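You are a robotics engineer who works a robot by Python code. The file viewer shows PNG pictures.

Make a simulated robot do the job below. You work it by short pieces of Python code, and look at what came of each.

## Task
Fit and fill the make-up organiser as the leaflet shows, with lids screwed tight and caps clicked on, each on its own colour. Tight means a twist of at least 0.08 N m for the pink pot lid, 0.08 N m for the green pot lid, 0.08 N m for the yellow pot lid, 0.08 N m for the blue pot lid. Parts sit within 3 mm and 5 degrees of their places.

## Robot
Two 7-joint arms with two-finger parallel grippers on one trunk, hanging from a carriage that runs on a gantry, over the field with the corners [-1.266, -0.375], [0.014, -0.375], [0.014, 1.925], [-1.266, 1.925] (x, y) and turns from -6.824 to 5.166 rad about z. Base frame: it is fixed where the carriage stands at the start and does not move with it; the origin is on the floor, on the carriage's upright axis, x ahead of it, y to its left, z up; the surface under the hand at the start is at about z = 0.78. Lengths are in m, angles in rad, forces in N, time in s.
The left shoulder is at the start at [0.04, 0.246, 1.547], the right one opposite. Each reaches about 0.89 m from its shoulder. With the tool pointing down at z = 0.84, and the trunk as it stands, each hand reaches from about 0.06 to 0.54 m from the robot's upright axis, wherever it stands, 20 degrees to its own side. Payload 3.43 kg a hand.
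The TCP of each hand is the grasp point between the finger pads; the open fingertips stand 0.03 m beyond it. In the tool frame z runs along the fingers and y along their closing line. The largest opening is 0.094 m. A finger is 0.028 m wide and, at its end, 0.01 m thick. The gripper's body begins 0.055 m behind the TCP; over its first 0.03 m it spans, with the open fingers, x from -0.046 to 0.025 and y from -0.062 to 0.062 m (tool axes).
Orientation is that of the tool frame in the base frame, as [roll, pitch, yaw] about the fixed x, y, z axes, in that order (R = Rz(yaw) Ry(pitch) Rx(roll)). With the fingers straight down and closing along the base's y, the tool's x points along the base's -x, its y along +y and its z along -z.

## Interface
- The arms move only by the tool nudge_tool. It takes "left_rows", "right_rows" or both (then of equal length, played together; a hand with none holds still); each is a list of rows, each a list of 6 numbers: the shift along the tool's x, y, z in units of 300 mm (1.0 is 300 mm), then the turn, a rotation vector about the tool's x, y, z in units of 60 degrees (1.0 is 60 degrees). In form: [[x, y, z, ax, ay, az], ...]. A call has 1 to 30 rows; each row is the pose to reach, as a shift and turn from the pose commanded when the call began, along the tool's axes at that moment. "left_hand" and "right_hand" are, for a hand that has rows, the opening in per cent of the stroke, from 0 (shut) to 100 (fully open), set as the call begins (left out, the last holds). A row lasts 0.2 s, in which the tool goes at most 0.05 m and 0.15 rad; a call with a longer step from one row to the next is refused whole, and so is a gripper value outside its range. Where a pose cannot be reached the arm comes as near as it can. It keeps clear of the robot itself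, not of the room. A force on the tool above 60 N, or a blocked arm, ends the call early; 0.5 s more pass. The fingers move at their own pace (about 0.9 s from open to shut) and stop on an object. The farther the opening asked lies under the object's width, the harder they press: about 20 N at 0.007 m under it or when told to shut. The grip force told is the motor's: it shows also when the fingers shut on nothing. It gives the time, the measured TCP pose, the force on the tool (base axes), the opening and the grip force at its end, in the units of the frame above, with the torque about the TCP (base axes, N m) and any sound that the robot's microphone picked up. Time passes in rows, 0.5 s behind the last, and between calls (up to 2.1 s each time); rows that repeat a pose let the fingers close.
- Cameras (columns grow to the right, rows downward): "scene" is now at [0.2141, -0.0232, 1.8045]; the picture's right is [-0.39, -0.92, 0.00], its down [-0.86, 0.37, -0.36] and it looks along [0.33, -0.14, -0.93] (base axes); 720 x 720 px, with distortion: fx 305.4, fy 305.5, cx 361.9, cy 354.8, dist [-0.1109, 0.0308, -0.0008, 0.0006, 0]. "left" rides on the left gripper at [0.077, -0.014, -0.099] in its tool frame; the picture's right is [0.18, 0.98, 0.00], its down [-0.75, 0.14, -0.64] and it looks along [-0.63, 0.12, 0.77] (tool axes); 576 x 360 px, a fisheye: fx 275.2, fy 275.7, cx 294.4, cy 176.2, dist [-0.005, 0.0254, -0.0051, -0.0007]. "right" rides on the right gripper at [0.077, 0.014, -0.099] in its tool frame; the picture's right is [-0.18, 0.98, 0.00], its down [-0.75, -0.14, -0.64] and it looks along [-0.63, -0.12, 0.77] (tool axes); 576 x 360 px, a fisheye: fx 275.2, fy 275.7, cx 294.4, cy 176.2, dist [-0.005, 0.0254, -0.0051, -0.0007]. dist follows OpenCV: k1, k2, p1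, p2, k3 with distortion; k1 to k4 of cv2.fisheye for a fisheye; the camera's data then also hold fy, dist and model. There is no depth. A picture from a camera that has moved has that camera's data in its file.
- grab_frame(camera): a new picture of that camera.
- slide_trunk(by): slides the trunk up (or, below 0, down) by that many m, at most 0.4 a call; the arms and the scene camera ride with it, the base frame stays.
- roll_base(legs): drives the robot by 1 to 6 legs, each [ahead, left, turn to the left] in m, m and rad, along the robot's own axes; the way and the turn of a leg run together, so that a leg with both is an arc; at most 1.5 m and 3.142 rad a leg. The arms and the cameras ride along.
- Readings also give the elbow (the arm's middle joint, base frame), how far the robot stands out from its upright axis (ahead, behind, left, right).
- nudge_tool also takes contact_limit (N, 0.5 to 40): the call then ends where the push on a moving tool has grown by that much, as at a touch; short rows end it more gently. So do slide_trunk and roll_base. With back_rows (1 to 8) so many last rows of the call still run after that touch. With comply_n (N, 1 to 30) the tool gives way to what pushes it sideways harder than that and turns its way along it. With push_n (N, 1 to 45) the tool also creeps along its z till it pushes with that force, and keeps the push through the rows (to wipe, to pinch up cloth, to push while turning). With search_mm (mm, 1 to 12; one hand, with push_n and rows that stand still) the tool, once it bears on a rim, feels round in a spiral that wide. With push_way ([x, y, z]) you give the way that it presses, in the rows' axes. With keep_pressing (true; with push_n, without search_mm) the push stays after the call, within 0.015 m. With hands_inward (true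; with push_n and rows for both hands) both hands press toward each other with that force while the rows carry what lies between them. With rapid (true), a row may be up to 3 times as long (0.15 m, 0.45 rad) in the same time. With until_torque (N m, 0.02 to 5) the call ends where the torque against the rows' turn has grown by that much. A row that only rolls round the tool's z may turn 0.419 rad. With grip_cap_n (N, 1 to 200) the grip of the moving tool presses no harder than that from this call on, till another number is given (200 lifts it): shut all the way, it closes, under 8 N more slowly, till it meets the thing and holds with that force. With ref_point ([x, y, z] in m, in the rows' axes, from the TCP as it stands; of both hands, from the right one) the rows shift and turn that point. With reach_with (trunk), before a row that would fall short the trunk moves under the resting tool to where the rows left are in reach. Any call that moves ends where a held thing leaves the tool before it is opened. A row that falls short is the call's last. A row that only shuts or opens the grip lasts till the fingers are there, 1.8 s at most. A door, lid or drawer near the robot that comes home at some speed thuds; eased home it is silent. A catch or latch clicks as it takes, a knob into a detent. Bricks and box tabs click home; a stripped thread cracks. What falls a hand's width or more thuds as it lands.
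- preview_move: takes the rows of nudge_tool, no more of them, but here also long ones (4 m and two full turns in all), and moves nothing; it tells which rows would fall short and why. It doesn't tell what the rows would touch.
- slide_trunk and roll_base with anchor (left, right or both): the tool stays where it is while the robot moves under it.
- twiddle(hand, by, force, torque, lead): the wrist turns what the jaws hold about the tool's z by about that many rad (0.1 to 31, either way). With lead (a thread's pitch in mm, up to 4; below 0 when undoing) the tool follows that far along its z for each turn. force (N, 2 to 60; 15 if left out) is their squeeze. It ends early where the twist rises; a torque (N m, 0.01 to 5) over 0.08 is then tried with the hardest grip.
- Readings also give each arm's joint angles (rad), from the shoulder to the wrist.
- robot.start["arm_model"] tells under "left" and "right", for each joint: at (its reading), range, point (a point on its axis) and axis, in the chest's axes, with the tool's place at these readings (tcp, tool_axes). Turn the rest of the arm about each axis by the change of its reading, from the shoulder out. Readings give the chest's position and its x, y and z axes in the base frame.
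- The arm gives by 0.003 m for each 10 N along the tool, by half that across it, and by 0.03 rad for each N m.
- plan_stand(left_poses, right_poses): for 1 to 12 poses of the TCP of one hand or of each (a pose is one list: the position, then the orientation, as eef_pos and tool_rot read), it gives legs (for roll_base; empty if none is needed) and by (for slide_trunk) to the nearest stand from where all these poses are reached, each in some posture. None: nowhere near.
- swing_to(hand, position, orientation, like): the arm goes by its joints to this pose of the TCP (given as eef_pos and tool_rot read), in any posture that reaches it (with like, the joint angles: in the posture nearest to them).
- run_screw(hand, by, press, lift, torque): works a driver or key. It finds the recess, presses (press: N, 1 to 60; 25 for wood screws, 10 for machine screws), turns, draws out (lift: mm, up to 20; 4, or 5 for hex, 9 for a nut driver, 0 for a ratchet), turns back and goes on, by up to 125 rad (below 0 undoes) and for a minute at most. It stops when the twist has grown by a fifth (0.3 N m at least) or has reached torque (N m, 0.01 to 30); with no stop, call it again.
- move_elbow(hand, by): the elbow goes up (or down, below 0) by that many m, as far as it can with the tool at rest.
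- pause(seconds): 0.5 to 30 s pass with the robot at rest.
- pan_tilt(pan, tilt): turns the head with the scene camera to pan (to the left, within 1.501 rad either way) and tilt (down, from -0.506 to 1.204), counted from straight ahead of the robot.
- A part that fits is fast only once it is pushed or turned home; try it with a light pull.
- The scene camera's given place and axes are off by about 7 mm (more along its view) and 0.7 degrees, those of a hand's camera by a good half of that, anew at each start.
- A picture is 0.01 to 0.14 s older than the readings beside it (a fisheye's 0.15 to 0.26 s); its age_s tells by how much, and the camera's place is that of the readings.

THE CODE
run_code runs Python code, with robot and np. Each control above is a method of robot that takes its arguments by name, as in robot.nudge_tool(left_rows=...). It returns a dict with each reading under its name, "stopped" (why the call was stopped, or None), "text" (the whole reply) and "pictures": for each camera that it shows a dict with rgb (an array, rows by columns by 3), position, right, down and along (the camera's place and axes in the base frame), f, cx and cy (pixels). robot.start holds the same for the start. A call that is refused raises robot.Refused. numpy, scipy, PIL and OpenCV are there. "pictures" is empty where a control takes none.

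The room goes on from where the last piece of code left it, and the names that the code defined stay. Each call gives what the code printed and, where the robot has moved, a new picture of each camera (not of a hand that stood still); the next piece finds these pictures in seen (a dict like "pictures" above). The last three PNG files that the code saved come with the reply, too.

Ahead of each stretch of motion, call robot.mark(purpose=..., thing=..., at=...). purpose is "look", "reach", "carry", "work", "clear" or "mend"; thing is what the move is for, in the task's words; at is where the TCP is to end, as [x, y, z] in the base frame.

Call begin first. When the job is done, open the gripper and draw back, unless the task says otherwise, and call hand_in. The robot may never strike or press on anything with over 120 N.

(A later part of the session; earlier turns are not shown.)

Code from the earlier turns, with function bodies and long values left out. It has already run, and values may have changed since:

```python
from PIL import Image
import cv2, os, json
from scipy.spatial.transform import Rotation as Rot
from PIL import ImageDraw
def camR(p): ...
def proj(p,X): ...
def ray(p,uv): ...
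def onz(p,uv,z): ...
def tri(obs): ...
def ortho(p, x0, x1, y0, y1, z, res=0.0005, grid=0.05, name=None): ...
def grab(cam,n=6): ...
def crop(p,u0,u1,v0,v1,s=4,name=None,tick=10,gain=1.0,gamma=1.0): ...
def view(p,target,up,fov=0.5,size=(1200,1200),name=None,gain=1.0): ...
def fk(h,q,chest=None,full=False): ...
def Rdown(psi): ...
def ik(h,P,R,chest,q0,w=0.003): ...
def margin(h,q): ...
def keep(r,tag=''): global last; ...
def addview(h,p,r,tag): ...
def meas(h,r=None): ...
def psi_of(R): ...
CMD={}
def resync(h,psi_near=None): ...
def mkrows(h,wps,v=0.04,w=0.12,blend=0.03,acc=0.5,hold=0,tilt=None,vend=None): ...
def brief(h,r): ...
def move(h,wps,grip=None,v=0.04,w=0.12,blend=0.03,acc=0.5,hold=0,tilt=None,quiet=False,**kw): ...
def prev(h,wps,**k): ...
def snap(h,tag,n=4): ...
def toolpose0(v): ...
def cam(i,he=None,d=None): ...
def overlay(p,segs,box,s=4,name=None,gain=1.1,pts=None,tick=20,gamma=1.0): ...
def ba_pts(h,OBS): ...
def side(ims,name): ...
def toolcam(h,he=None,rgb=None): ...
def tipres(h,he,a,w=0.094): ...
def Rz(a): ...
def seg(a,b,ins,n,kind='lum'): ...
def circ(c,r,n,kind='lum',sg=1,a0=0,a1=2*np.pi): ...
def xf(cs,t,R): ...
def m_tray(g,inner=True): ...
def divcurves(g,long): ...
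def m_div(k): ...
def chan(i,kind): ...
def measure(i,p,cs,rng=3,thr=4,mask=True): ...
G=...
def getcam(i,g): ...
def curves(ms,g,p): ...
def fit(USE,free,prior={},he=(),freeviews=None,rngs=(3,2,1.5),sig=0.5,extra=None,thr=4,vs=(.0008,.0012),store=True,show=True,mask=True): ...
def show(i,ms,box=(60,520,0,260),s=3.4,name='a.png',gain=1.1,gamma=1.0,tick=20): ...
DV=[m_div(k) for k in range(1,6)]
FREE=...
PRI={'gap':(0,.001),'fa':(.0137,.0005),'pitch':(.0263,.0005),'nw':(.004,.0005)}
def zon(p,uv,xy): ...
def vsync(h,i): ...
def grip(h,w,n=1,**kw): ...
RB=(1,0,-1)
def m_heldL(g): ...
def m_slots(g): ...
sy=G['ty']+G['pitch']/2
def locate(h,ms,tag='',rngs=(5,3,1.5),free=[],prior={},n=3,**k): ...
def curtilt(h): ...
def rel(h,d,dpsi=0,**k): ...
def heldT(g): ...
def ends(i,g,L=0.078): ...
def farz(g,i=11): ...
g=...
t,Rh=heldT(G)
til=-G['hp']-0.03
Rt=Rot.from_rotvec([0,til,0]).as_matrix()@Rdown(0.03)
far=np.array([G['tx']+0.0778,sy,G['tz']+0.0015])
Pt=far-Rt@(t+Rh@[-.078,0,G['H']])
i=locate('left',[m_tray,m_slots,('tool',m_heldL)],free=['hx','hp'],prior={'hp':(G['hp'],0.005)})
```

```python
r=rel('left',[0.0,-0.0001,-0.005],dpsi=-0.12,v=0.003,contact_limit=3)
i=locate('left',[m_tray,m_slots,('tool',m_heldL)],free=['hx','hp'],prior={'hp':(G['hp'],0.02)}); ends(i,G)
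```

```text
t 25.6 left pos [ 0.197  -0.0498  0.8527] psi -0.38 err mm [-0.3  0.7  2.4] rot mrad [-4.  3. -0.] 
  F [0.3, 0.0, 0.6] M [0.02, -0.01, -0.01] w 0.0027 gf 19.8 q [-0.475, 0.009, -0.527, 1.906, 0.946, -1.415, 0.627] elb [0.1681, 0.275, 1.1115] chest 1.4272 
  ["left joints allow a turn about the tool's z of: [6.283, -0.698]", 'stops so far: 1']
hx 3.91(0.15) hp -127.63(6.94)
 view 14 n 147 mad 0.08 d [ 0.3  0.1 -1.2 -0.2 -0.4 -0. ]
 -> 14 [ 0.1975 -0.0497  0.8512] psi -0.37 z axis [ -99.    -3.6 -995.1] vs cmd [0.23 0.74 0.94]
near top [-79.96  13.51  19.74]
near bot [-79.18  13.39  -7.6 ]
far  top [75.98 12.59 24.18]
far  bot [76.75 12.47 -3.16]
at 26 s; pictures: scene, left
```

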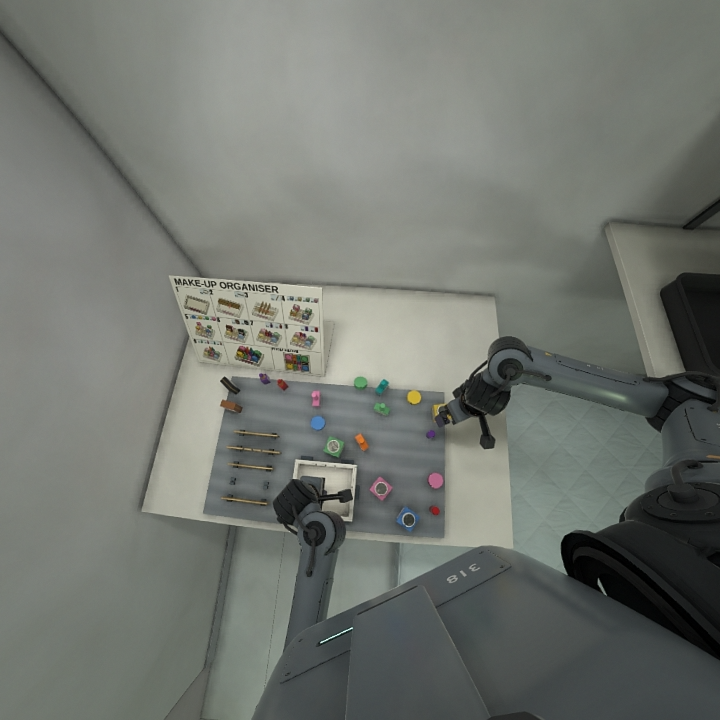

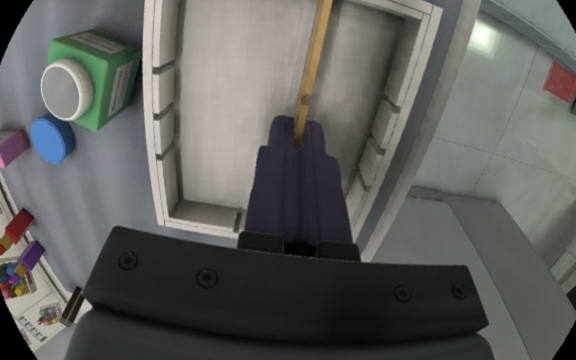

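```python
p=cam(14); t,Rh=heldT(G); til=-G['hp']
Rt=Rot.from_rotvec([0,til,0]).as_matrix()@Rdown(0.0)
Pt=np.array([G['tx']-0.0003,sy,G['tz']-0.0295])-Rt@(t+Rh@[0,0,G['H']])
vsync('left',14); print(Pt)
robot.mark(purpose='work',thing='first long divider pressed home',at=list(Pt))
r=move('left',[(Pt[0],Pt[1],0.846,-0.15),(*Pt,-0.15)],v=0.005,tilt=[0,til,0],blend=0.002,contact_limit=9)
i=locate('left',[m_tray,m_slots,('tool',m_heldL)],free=['hx','hp','hz'],prior={'hp':(G['hp'],0.02),'hz':(G['hz'],0.001)}); ends(i,G)
```

```text
vsync [0.2 0.7 0.9] [-3.6  3.4 -0.1]
[ 0.19961491 -0.04974838  0.82697431]
t 27.3 left pos [ 0.1983 -0.0501  0.8353] psi -0.09 err mm [-1.3 -0.4  8.3] rot mrad [ 2. -8.  1.] 
  F [-2.3, 0.0, 0.0] M [-0.01, 0.09, -0.02] w 0.0027 gf 20.2 q [-0.501, -0.089, -0.414, 1.859, 0.853, -1.374, 0.583] elb [0.1417, 0.2657, 1.1172] chest 1.427 
  ["left joints allow a turn about the tool's z of: [6.283, -0.349]", 'stops so far: 1', "stopped in row 6 (left hand): the force on the tool changed by as much as was asked; the commanded pose now lies on the row's line, as far along as the tool got"]
hx 4.36(0.22) hp -103.31(13.58) hz 12.69(0.66)
 view 15 n 124 mad 0.10 d [ 0.9 -0.4 -0.9 -0.4  0.6  1.2]
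 -> 15 [ 0.1992 -0.0501  0.8349] psi -0.02 z axis [-120.9    1.7 -992.7] vs cmd [ 0.88 -0.04 -0.44]
near top [-78.89  12.75   8.65]
near bot [-79.38  12.79 -18.7 ]
far  top [77.08 12.66  5.86]
far  bot [ 76.59  12.71 -21.49]
at 27 s; pictures: scene, left
```

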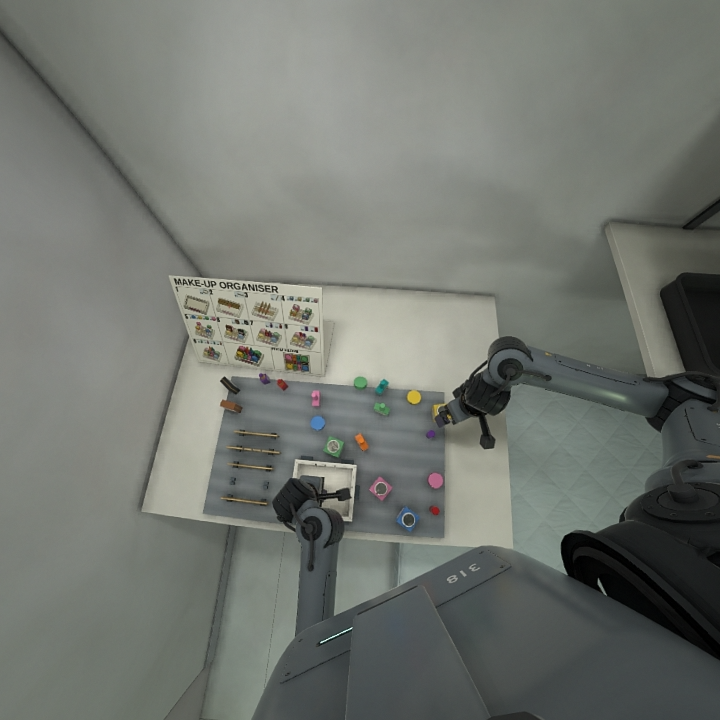

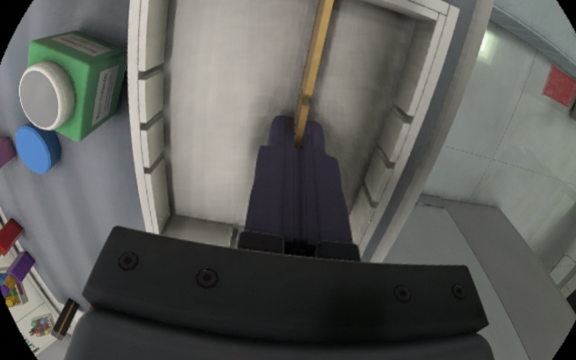

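```python
def wall(p,A,B,z0,z1,res=0.0001,gain=1.0):
    A=np.array(A);B=np.array(B);L=np.linalg.norm(B-A); s=np.arange(0,L,res); z=np.arange(z1,z0,-res)
    S_,Z=np.meshgrid(s,z); X=np.concatenate([A+S_[...,None]*(B-A)/L,Z[...,None]],-1); uv=proj(p,X).astype(np.float32)
    im=Image.fromarray(np.clip(gain*cv2.remap(np.asarray(p['rgb'],np.float32),uv[...,0],uv[...,1],cv2.INTER_CUBIC),0,255).astype(np.uint8)); d=ImageDraw.Draw(im,'RGBA')
    for zz in np.arange(np.ceil(z0*200)/200,z1,0.005): d.line([0,(z1-zz)/res,im.size[0],(z1-zz)/res],fill=(255,255,0,70)); d.text((2,(z1-zz)/res),'%.3f'%zz,fill=(255,0,0,255))
    return im
def stack(ims,name):
    H=sum(i.size[1] for i in ims);W=max(i.size[0] for i in ims);o=Image.new('RGB',(W,H));y=0
    for i in ims: o.paste(i,(0,y)); y+=i.size[1]
    o.save(name)
tx,ty=G['tx'],G['ty']
stack([wall(cam(k),(tx+.075,ty-.062),(tx-.075,ty-.062),0.78,0.82) for k in (6,9,15)],'a.png')
stack([wall(cam(k),(tx+.075,ty-.062),(tx+.075,ty+.062),0.78,0.82) for k in (6,9,15)],'b.png')
```

```text
at 27 s; pictures: a.png, b.png
```

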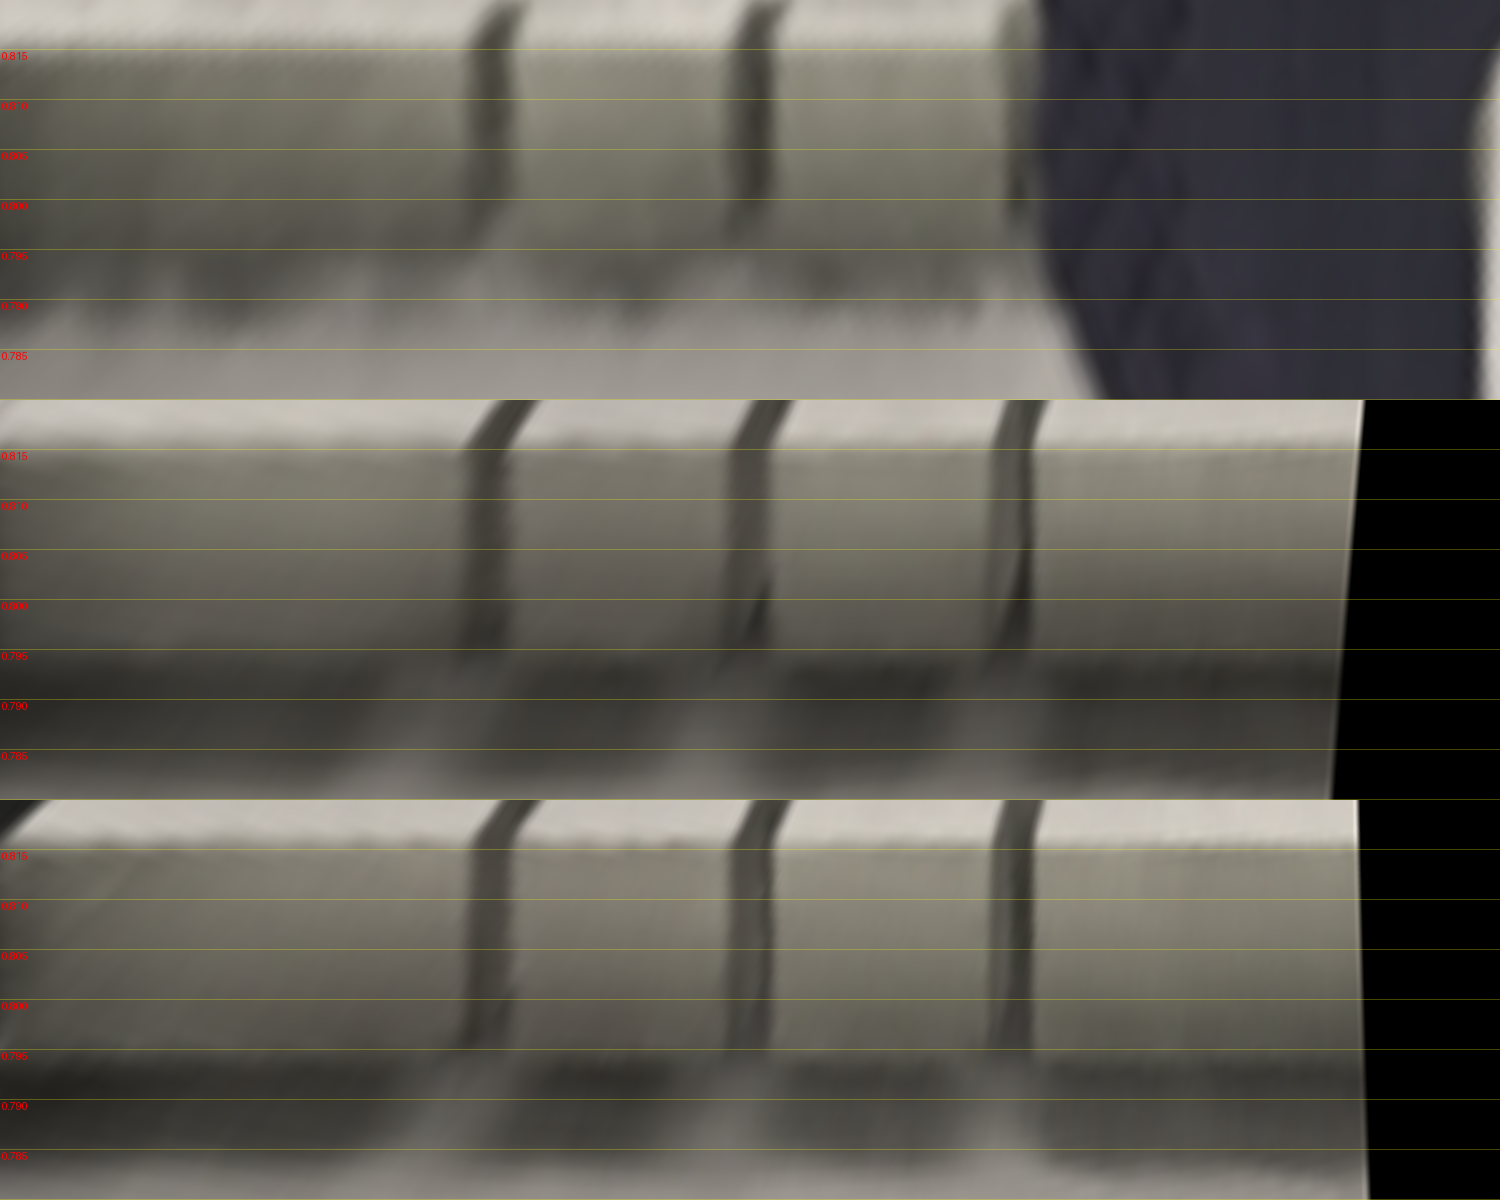

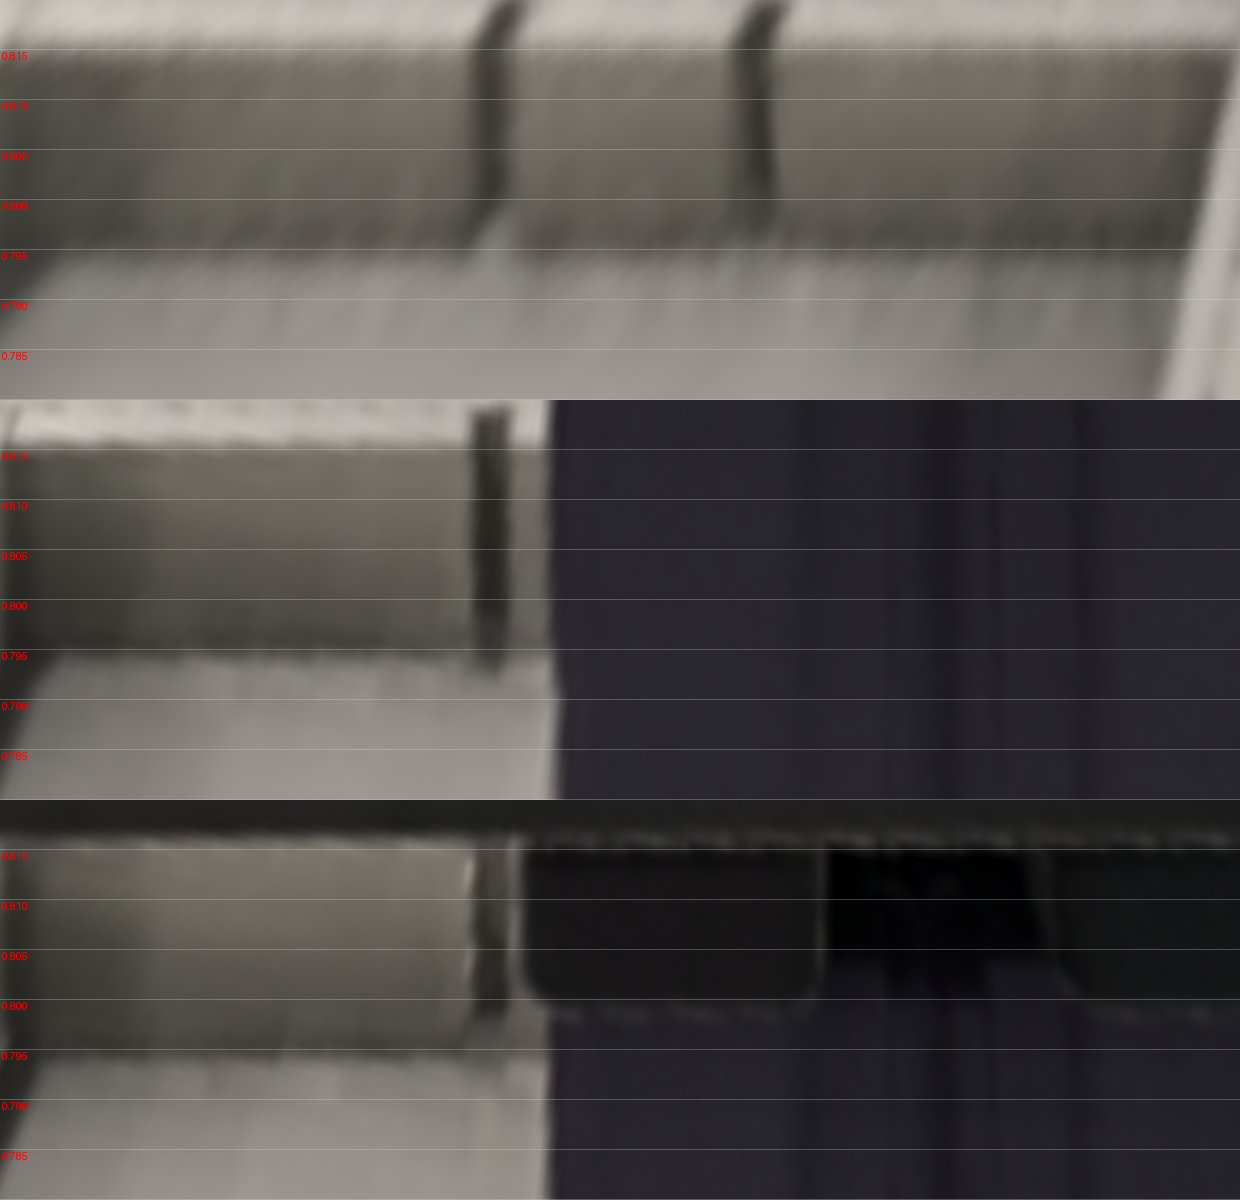

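```python
G['fz']=0.795
vsync('left',15)
robot.mark(purpose='clear',thing='first long divider',at=[0.2,sy,0.88])
r=grip('left',0.016)
tgt=[G['d4x'],G['d4y'],0.8285]
c=CMD['left']['P']
robot.mark(purpose='reach',thing='second long divider',at=tgt)
r=move('left',[(c[0]+0.005,c[1],0.885,0),(tgt[0],tgt[1],0.885,0),(*tgt,0)],v=0.035,blend=0.025)
DVr=[m_div(k) for k in (1,3,4,5)]
i=locate('left',DVr)
```

```text
vsync [ 0.9 -0.  -0.4] [0.  1.2 1.2]
t 28.1 left pos [ 0.1984 -0.0501  0.8353] psi -0.09 err mm [-0.8  0.   0.4] rot mrad [-0. -0. -1.] 
  F [0.0, 0.3, 0.4] M [-0.03, 0.03, -0.01] w 0.0166 gf 0.0 q [-0.503, -0.091, -0.412, 1.857, 0.853, -1.372, 0.581] elb [0.1398, 0.2678, 1.117] chest 1.4272 
  ["left joints allow a turn about the tool's z of: [6.283, -0.349]", 'stops so far: 1']
t 30.9 left pos [ 0.4053 -0.1479  0.8302] psi -0.03 err mm [1.1 0.1 1.7] rot mrad [ 4. -0. -1.] 
  F [0.3, 0.3, -0.4] M [-0.02, 0.01, 0.02] w 0.0166 gf 0.1 q [-0.038, -0.089, -0.047, 1.508, 0.766, -1.44, 0.375] elb [0.2202, 0.1349, 1.0874] chest 1.4272 
  ["left joints allow a turn about the tool's z of: [6.109, -0.698]", 'stops so far: 1']

 view 16 n 169 mad 0.24 d [-0.  -0.2 -1.8 -2.1  2.3  0.6]
 -> 16 [ 0.4052 -0.1479  0.8283] psi 0.02 z axis [   -3.      1.7 -1000. ] vs cmd [ 1.04  0.12 -0.2 ]
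at 31 s; pictures: scene, left
```

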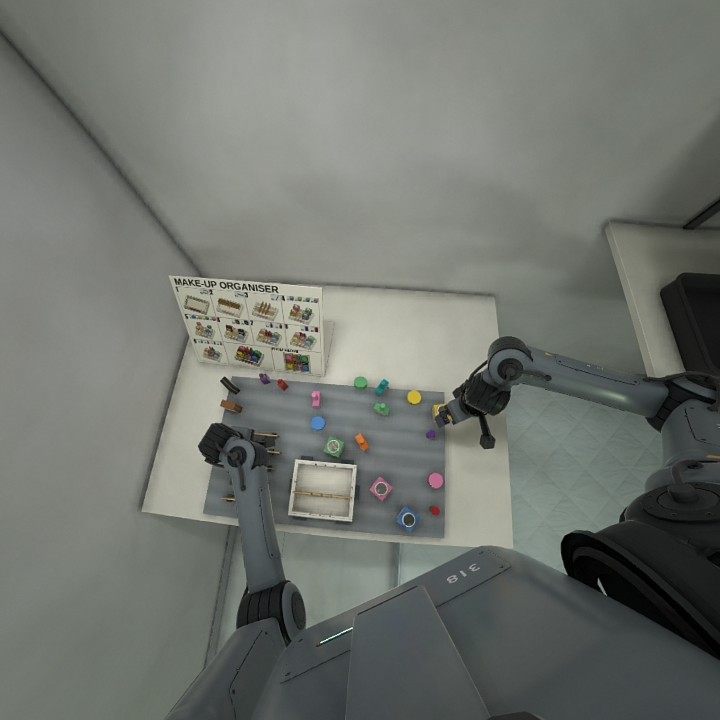

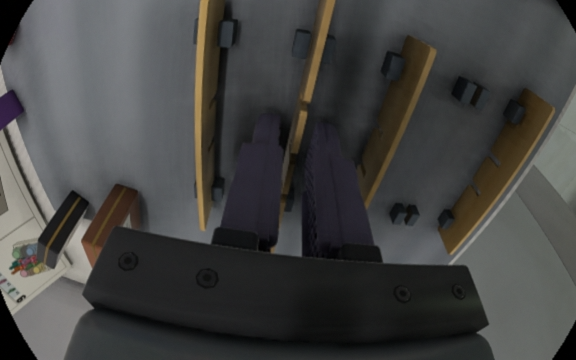

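```python
r=grip('left',0.0)
vsync('left',16)
G.update(hx=0.0011,hz=0.0144,hp=0.0,ha=0.0,hy=0.0,H=0.0273)
sy=G['ty']-G['pitch']/2
robot.mark(purpose='carry',thing='second long divider',at=[G['tx']+G['hx'],sy,0.837])
x0,y0=CMD['left']['P'][:2]
r=move('left',[(x0,y0,0.888,0),(G['tx']+G['hx'],sy,0.888,0),(G['tx']+G['hx'],sy,0.860,0)],v=0.035,blend=[0.02,0.014])
G.update(l1x=G['tx'],l1y=G['ty']+G['pitch']/2,lz=0.8225,l1a=0.,l2x=G['tx'],l2y=G['ty']-G['pitch']/2,l2a=0.)
def m_seated(k): return lambda g: xf([(X,T,I,RB) for X,T,I,_ in divcurves(g,True)[:0]]+divcurves(g,True),[g['l%dx'%k],g['l%dy'%k],g['lz']],Rz(g['l%da'%k]))
HL=('tool',m_heldL)
i=locate('left',[m_tray,m_slots,HL],free=['hx','ha'],prior={'ha':(0,0.002)}); ends(i,G)
show(i,[m_tray,m_slots,HL,m_seated(1)],box=(130,460,0,240),s=4.8)
```

```text
t 31.6 left pos [ 0.4054 -0.1478  0.8302] psi -0.03 err mm [1.2 0.2 1.7] rot mrad [ 4. -0. -1.] 
  F [0.6, -0.1, -0.2] M [-0.02, 0.01, -0.01] w 0.0026 gf 20.1 q [-0.038, -0.089, -0.047, 1.508, 0.766, -1.44, 0.375] elb [0.2202, 0.1349, 1.0874] chest 1.4272 
  ["left joints allow a turn about the tool's z of: [6.109, -0.698]", 'stops so far: 1']
vsync [ 1.   0.1 -0.2] [1.7 3.  0.3]
t 34.2 left pos [ 0.1953 -0.0759  0.8599] psi -0.03 err mm [-0.  -0.  -0.1] rot mrad [ 2. -2. -1.] 
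  F [-0.2, -0.3, -1.3] M [-0.01, -0.03, -0.01] w 0.0025 gf 20.1 q [-0.265, 0.211, -0.833, 1.866, 1.019, -1.501, 0.927] elb [0.2536, 0.2488, 1.096] chest 1.4272 
  ["left joints allow a turn about the tool's z of: [6.109, -2.443]", 'stops so far: 1']
hx 1.86(0.13) ha 0.63(0.82)
 view 17 n 167 mad 0.11 d [-1.4 -0.5  1.   0.1 -0.6  1.4]
 -> 17 [ 0.194  -0.076   0.8608] psi 0.11 z axis [    2.2     1.6 -1000. ] vs cmd [-1.32 -0.11  0.83]
near top [-80.05 -13.27  30.72]
near bot [-79.99 -13.22   3.42]
far  top [ 75.95 -13.07  31.06]
far  bot [ 76.01 -13.03   3.76]
at 34 s; pictures: scene, left, a.png
```

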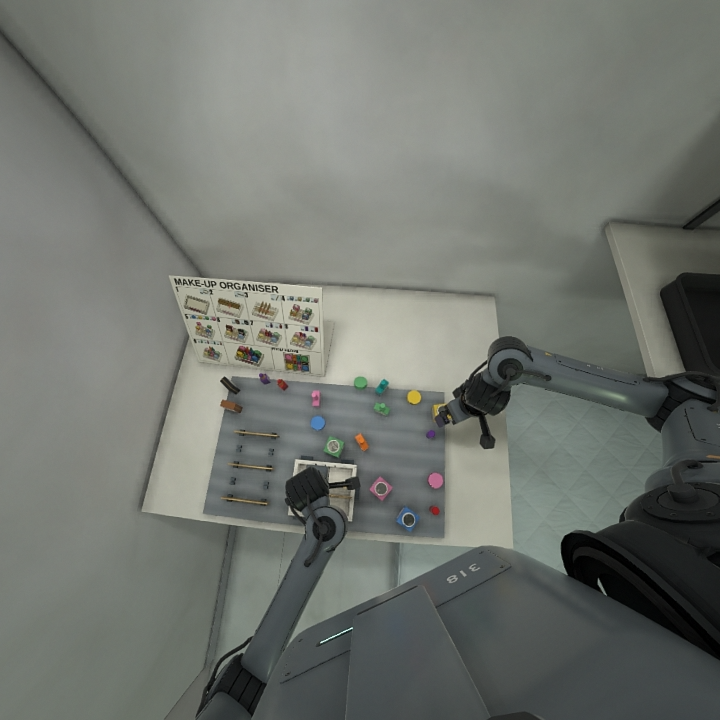

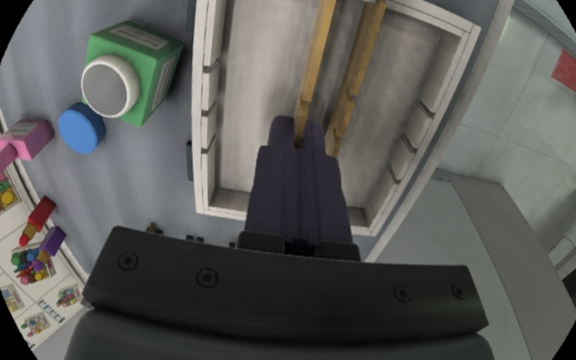

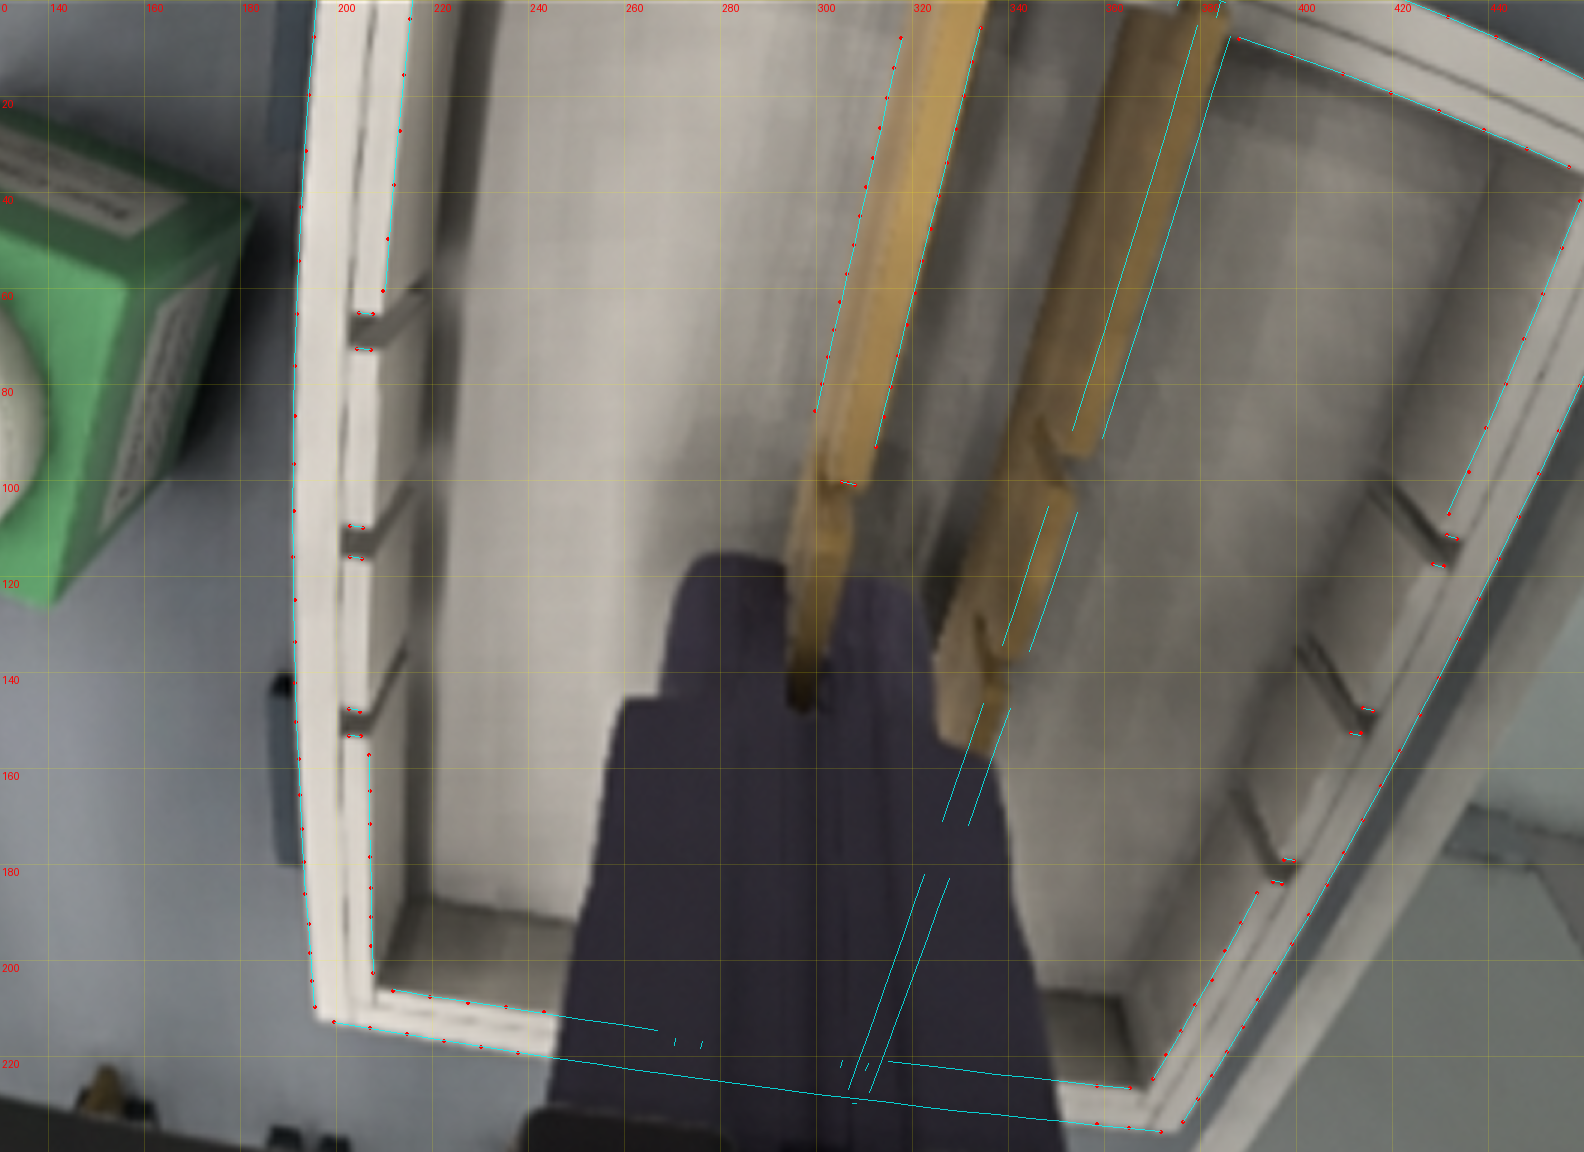

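```python
G.update(d4z=G['dz'])
def m_D4(g): return xf(divcurves(g,True),[g['d4x'],g['d4y'],g['d4z']],Rz(g['d4a']))
USE={0:DV,4:[m_tray,m_slots]+DV,6:[m_tray,m_slots]+DV,7:DV,8:DV,9:[m_tray,m_slots],10:[m_tray,m_slots],16:DVr,17:[m_tray,m_slots]}
g=fit(USE,FREE+['sw'],PRI,he=('left',),rngs=(2,1.5),vs=(.0012,.0025))
p=cam(16); print('D4 in tool',p['R'].T@(np.array([G['d4x'],G['d4y'],G['dz']])-p['P'])*1e3)
p=cam(8); print('D2 in tool',p['R'].T@(np.array([G['d2x'],G['d2y'],G['dz']])-p['P'])*1e3)
side([show(16,DVr,box=(260,360,0,160),s=7,name=None,gamma=0.8),show(17,[HL,m_seated(1)],box=(280,400,0,160),s=7,name=None,gamma=0.8)],'a.png')
```

```text
tx 194.79(0.57) ty -62.35(0.44) tz 815.98(0.94) ta -2.65(1.87) ax 84.77(0.26) ay 71.71(0.22) bx 74.84(0.23) by 61.88(0.19) pitch 26.11(0.09) nw 4.28(0.15) th 3.21(0.03) Ll 155.15(0.58) Ls 129.72(0.45) dz 814.42(0.92) fa 13.52(0.10) gap 1.33(0.43) d1x 404.08(0.83) d1y -12.35(0.54) d1a 0.76(2.38) d2x 403.73(0.81) d2y -57.63(0.49) d2a -0.43(2.08) d3x 404.08(0.82) d3y -102.79(0.48) d3a 0.56(2.09) d4x 403.70(0.81) d4y -148.08(0.50) d4a -0.49(2.03) d5x 404.20(0.86) d5y -193.31(0.56) d5a -0.51(2.17) sw 4.13(0.08) heleft0 -3.35(0.42) heleft1 1.67(0.25) heleft2 10.73(0.63) heleft3 5.75(1.16) heleft4 4.75(1.18) heleft5 -7.18(1.58)
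 view 0 n 256 mad 0.20 d [-0.3  0.7  1.7  0.7  0.4  0.4]
 view 4 n 302 mad 0.16 d [ 1.3  1.3  0.3 -0.5  1.  -2.6]
 view 6 n 220 mad 0.12 d [ 0.7 -1.2 -0.3 -1.8 -2.6 -1.9]
 view 7 n 238 mad 0.08 d [-1.7  0.1  0.1 -0.5  1.2 -1.2]
 view 8 n 216 mad 0.08 d [ 1.3  0.4 -0.7  0.7 -0.2  1.8]
 view 9 n 123 mad 0.10 d [ 0.1  0.1 -1.   2.1  0.4 -1.8]
 view 10 n 119 mad 0.10 d [-0.6 -1.1  0.5 -2.8 -1.4  3.3]
 view 16 n 169 mad 0.13 d [-0.1 -0.4 -1.5 -1.4  3.7  0.7]
 view 17 n 136 mad 0.08 d [-0.6 -0.   0.9  1.5 -1.  -0.1]
D4 in tool [ 1.3471287  -0.02862421 14.19213168]
D2 in tool [ 1.95753648 -0.1853214  14.31996169]
at 34 s; pictures: a.png
```

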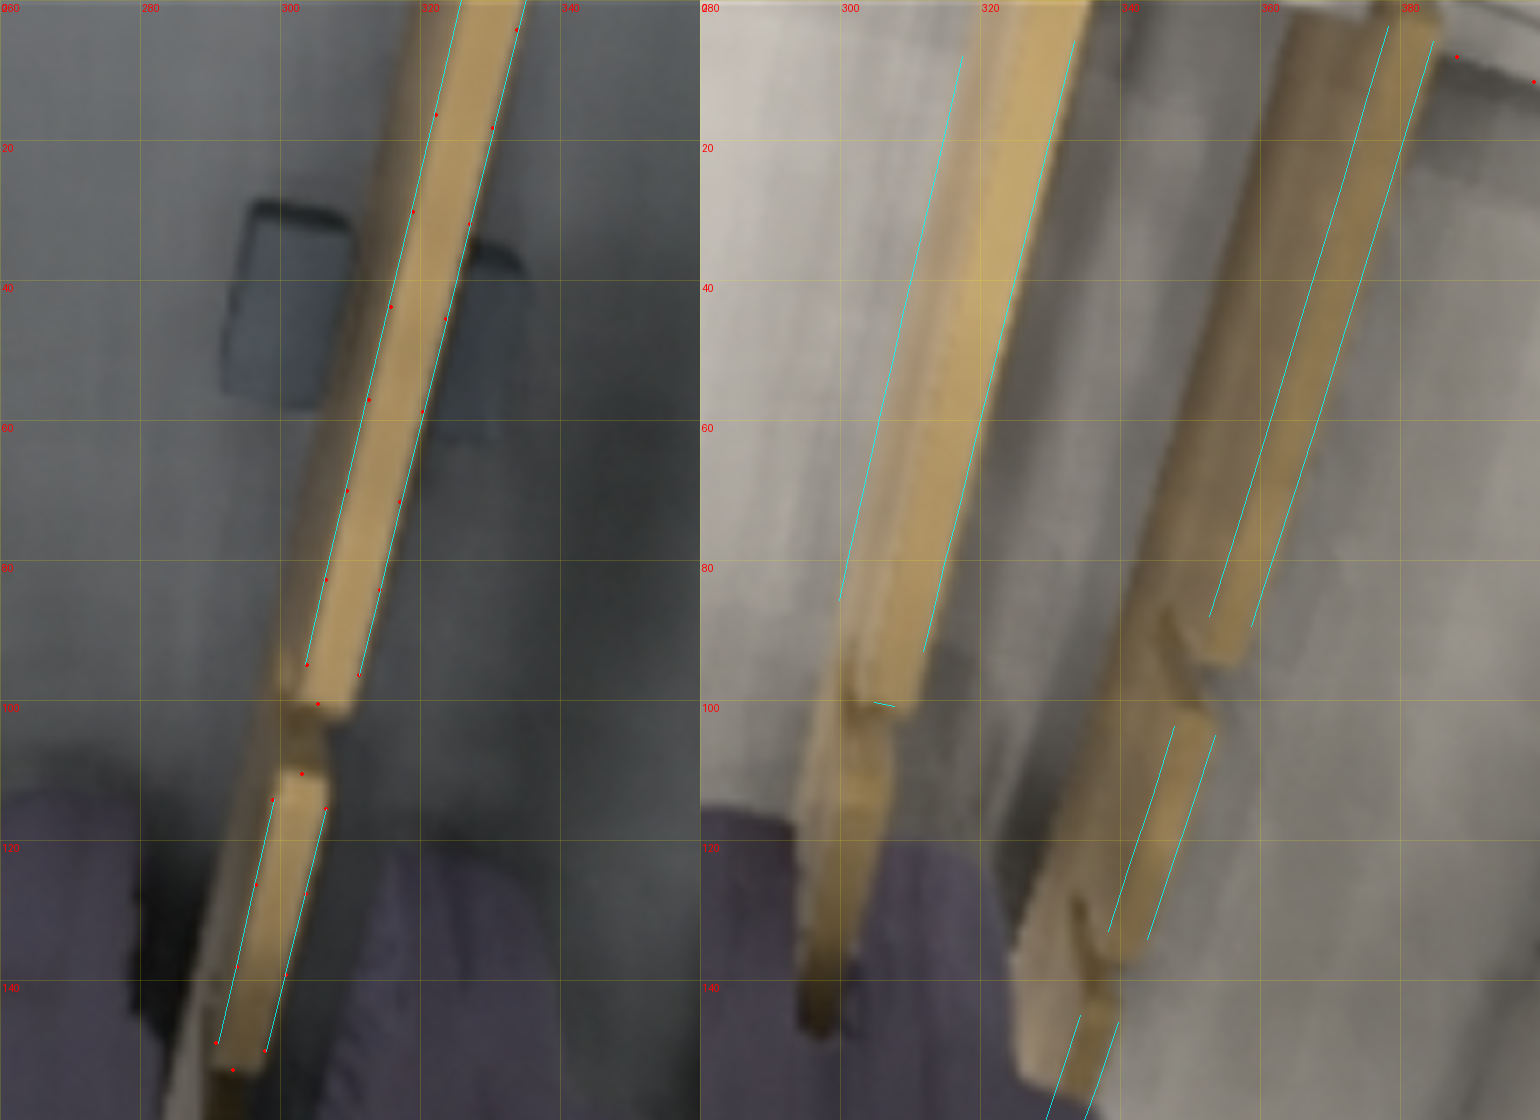

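```python
USE[17]=[m_tray,m_slots,HL]; USE[10]=[m_tray,m_slots]
G.update(hx=0.0013,hz=0.0142,hy=0,ha=0)
def m_heldL2(g): return m_heldL(g)[:2]
HL2=('tool',m_heldL2)
USE[17]=[m_tray,m_slots,HL2]; USE[9]=[m_tray,m_slots,HL2]; USE[10]=[m_tray,m_slots,HL2]
g=fit(USE,FREE+['sw'],PRI,he=('left',),rngs=(1.5,),vs=(.0012,.0025))
def ends(i,g,L=0.078,out=True):
    p=cam(i); t,R=heldT(g); E=[]
    for sx in (1,-1):
        for z in (0,g['H']):
            X=Rz(-g['ta'])@(p['P']+p['R']@(t+R@[sx*L,0,z])-[g['tx'],g['ty'],g['tz']]); E.append(X)
    E=np.array(E)
    if out: print(' near top',np.round(E[0]*1e3,2),'bot',np.round(E[1]*1e3,2),'| far top',np.round(E[2]*1e3,2),'bot',np.round(E[3]*1e3,2))
    return E
E=ends(17,G)
e=(E[1]+E[3])/2-[0,-G['pitch']/2,0]; da=np.degrees((E[3,1]-E[1,1])/0.156); print(e,da)
r=rel('left',[-e[0],-e[1],-e[2]+0.001],dpsi=-da*0.0,v=0.003)
i=locate('left',[m_tray,m_slots,HL2]); E=ends(i,G)
```

```text
tx 194.95(0.54) ty -62.56(0.43) tz 815.52(0.88) ta -0.46(1.46) ax 84.80(0.26) ay 71.72(0.22) bx 74.86(0.23) by 61.89(0.19) pitch 26.12(0.09) nw 4.27(0.15) th 3.21(0.03) Ll 155.31(0.59) Ls 129.82(0.45) dz 814.02(0.87) fa 13.47(0.10) gap 1.14(0.38) d1x 404.24(0.80) d1y -12.02(0.52) d1a 3.39(1.99) d2x 403.99(0.78) d2y -57.37(0.47) d2a 2.09(1.66) d3x 404.45(0.79) d3y -102.56(0.46) d3a 3.03(1.68) d4x 404.13(0.78) d4y -147.85(0.49) d4a 1.89(1.64) d5x 404.69(0.83) d5y -193.06(0.55) d5a 1.76(1.82) sw 4.13(0.08) heleft0 -3.57(0.38) heleft1 1.24(0.15) heleft2 11.17(0.55) heleft3 4.21(0.97) heleft4 4.39(1.17) heleft5 -9.69(0.91)
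 view 0 n 256 mad 0.20 d [-0.4  0.6  1.9  0.6  0.4  0.3]
 view 4 n 302 mad 0.16 d [ 1.7  1.2  0.1 -0.8  1.4 -3.2]
 view 6 n 220 mad 0.13 d [ 0.5 -1.3 -0.4 -2.2 -1.9 -2. ]
 view 7 n 238 mad 0.08 d [-1.7  0.3  0.3 -0.7  1.3 -1.2]
 view 8 n 216 mad 0.07 d [ 1.2  0.7 -0.6 -0.1 -0.1  1.8]
 view 9 n 151 mad 0.08 d [-0.  -0.1 -1.   1.4  0.5 -1.9]
 view 10 n 147 mad 0.09 d [-0.8 -1.2  0.5 -3.5 -1.3  3.2]
 view 16 n 169 mad 0.14 d [ 0.1 -0.  -1.5 -2.2  3.7  0.6]
 view 17 n 164 mad 0.09 d [-0.6 -0.2  0.8  0.6 -0.8 -0.2]
 near top [-79.41 -13.22  30.73] bot [-79.34 -13.16   3.43] | far top [ 76.59 -13.11  31.11] bot [ 76.66 -13.05   3.81]
[-1.34138011e-03 -4.61256451e-05  3.61948712e-03] 0.04054707177148871
t 34.9 left pos [ 0.1962 -0.0751  0.858 ] psi -0.03 err mm [-0.5  0.8  0.6] rot mrad [-1. -5. -1.] 
  F [-0.7, -0.2, 1.0] M [-0.01, 0.0, -0.01] w 0.0025 gf 20.0 q [-0.271, 0.206, -0.822, 1.861, 1.014, -1.492, 0.922] elb [0.2484, 0.2505, 1.0989] chest 1.4272 
  ["left joints allow a turn about the tool's z of: [6.109, -2.618]", 'stops so far: 1']

 view 18 n 163 mad 0.09 d [ 0.3 -0.4  0.1  0.2 -0.3 -0.8]
 -> 18 [ 0.1959 -0.0757  0.8581] psi -0.02 z axis [    3.7    -0.  -1000. ] vs cmd [-0.8  0.1  0.7]
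 near top [-78.33 -13.2   28.07] bot [-78.23 -13.21   0.77] | far top [ 77.67 -13.18  28.64] bot [ 77.77 -13.18   1.34]
at 35 s; pictures: scene
```

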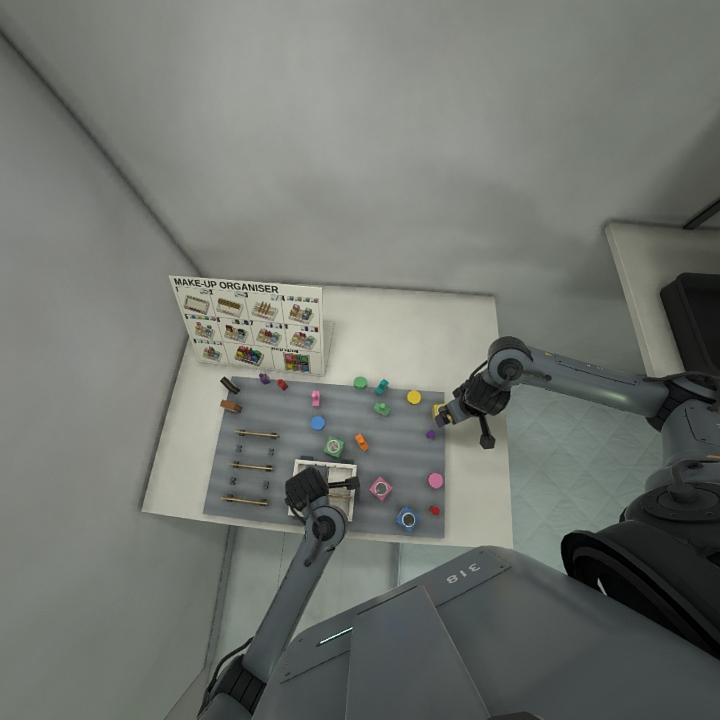

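```python
robot.mark(purpose='work',thing='second long divider into its slots',at=[G['tx']+G['hx'],sy,0.836])
r=rel('left',[0.0001,0.0001,-0.024],v=0.005,acc=0.3,contact_limit=3)
i=locate('left',[m_tray,m_slots,HL],free=['hx','hp'],prior={'hp':(0,0.05)},store=True); E=ends(i,G)
```

```text
t 37.1 left pos [ 0.1954 -0.075   0.8386] psi 0.09 err mm [-1.4  0.8  5.2] rot mrad [ 2. -2.  2.] 
  F [0.1, -0.6, -0.1] M [-0.04, 0.03, 0.03] w 0.0025 gf 20.6 q [-0.332, 0.117, -0.712, 1.801, 0.939, -1.407, 0.871] elb [0.2179, 0.2514, 1.0999] chest 1.4272 
  ["left joints allow a turn about the tool's z of: [6.283, -1.047]", 'stops so far: 1', "stopped in row 8 (left hand): the force on the tool changed by as much as was asked; the commanded pose now lies on the row's line, as far along as the tool got"]
hx 2.05(0.15) hp 7.20(6.19)
 view 19 n 149 mad 0.11 d [ 0.6 -0.9 -1.8  0.2 -1.7 -1.2]
 -> 19 [ 0.196  -0.0756  0.8368] psi 0.02 z axis [    2.2     1.1 -1000. ] vs cmd [ 0.6  -0.55 -1.84]
 near top [-78.96 -13.05   7.42] bot [-79.1  -13.02 -19.88] | far top [ 77.04 -12.92   6.64] bot [ 76.9  -12.89 -20.66]
at 37 s; pictures: scene, left
```

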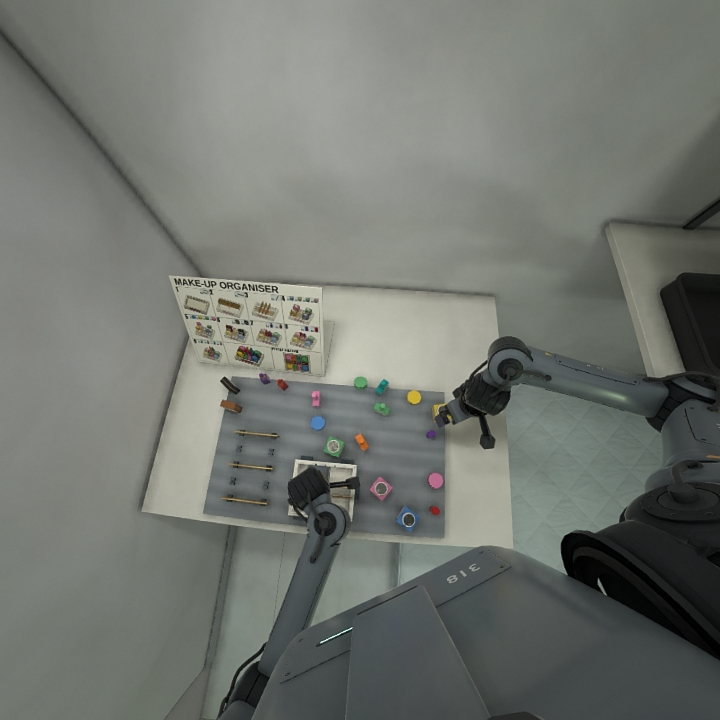

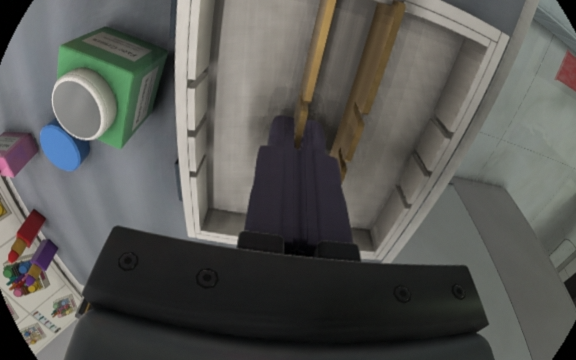

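```python
print(tri([(cam(7),(236,54)),(cam(8),(224,19))]),tri([(cam(7),(243,70)),(cam(8),(234,46))]))
vsync('left',19)
robot.mark(purpose='clear',thing='second long divider',at=[0.196,sy,0.88])
r=grip('left',0.015)
tgt=[G['d1x']-0.037,G['d1y'],0.8285]
c=CMD['left']['P']
robot.mark(purpose='reach',thing='first short divider',at=tgt)
r=move('left',[(c[0],c[1],0.88,0),(tgt[0],tgt[1],0.88,0),(*tgt,0)],v=0.035,blend=0.022)
DVr=[m_div(k) for k in (1,3,5)]
i=locate('left',DVr)
show(i,DVr,box=(0,460,0,240),s=3.4)
```

```text
(array([ 0.35183473, -0.10000113,  0.7911256 ]), [array([ 0.4, -0.2]), array([-0.6,  0.2])]) (array([ 0.36477732, -0.09406888,  0.78818205]), [array([ 0., -0.]), array([-0.,  0.])])
vsync [ 0.6 -0.6 -1.8] [-0.5 -0.2 -1.2]
t 37.9 left pos [ 0.1961 -0.0755  0.8373] psi 0.09 err mm [0.1 0.1 0.5] rot mrad [0. 0. 1.] 
  F [-0.2, 0.8, 1.2] M [0.02, 0.01, 0.0] w 0.0156 gf 0.0 q [-0.333, 0.117, -0.709, 1.801, 0.937, -1.407, 0.871] elb [0.2179, 0.2514, 1.0999] chest 1.4272 
  ["left joints allow a turn about the tool's z of: [6.283, -1.047]", 'stops so far: 1']
t 40.2 left pos [ 0.3677 -0.012   0.8297] psi 0.09 err mm [0.5 0.  1.2] rot mrad [ 2. -2.  2.] 
  F [-0.6, 0.1, 1.8] M [-0.03, 0.1, -0.03] w 0.0156 gf 0.0 q [-0.415, -0.188, 0.089, 1.852, 0.73, -1.365, 0.215] elb [0.1372, 0.2303, 1.1108] chest 1.4273 
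  ["left joints allow a turn about the tool's z of: [5.934, 0.0]", 'stops so far: 1']

 view 20 n 90 mad 0.09 d [-0.3  1.1  1.6 -0.7  0.5  0.3]
 -> 20 [ 0.3679 -0.0111  0.8311] psi 0.04 z axis [ 0.e+00  5.e-01 -1.e+03] vs cmd [0.63 0.94 2.61]
at 40 s; pictures: scene, left, a.png
```

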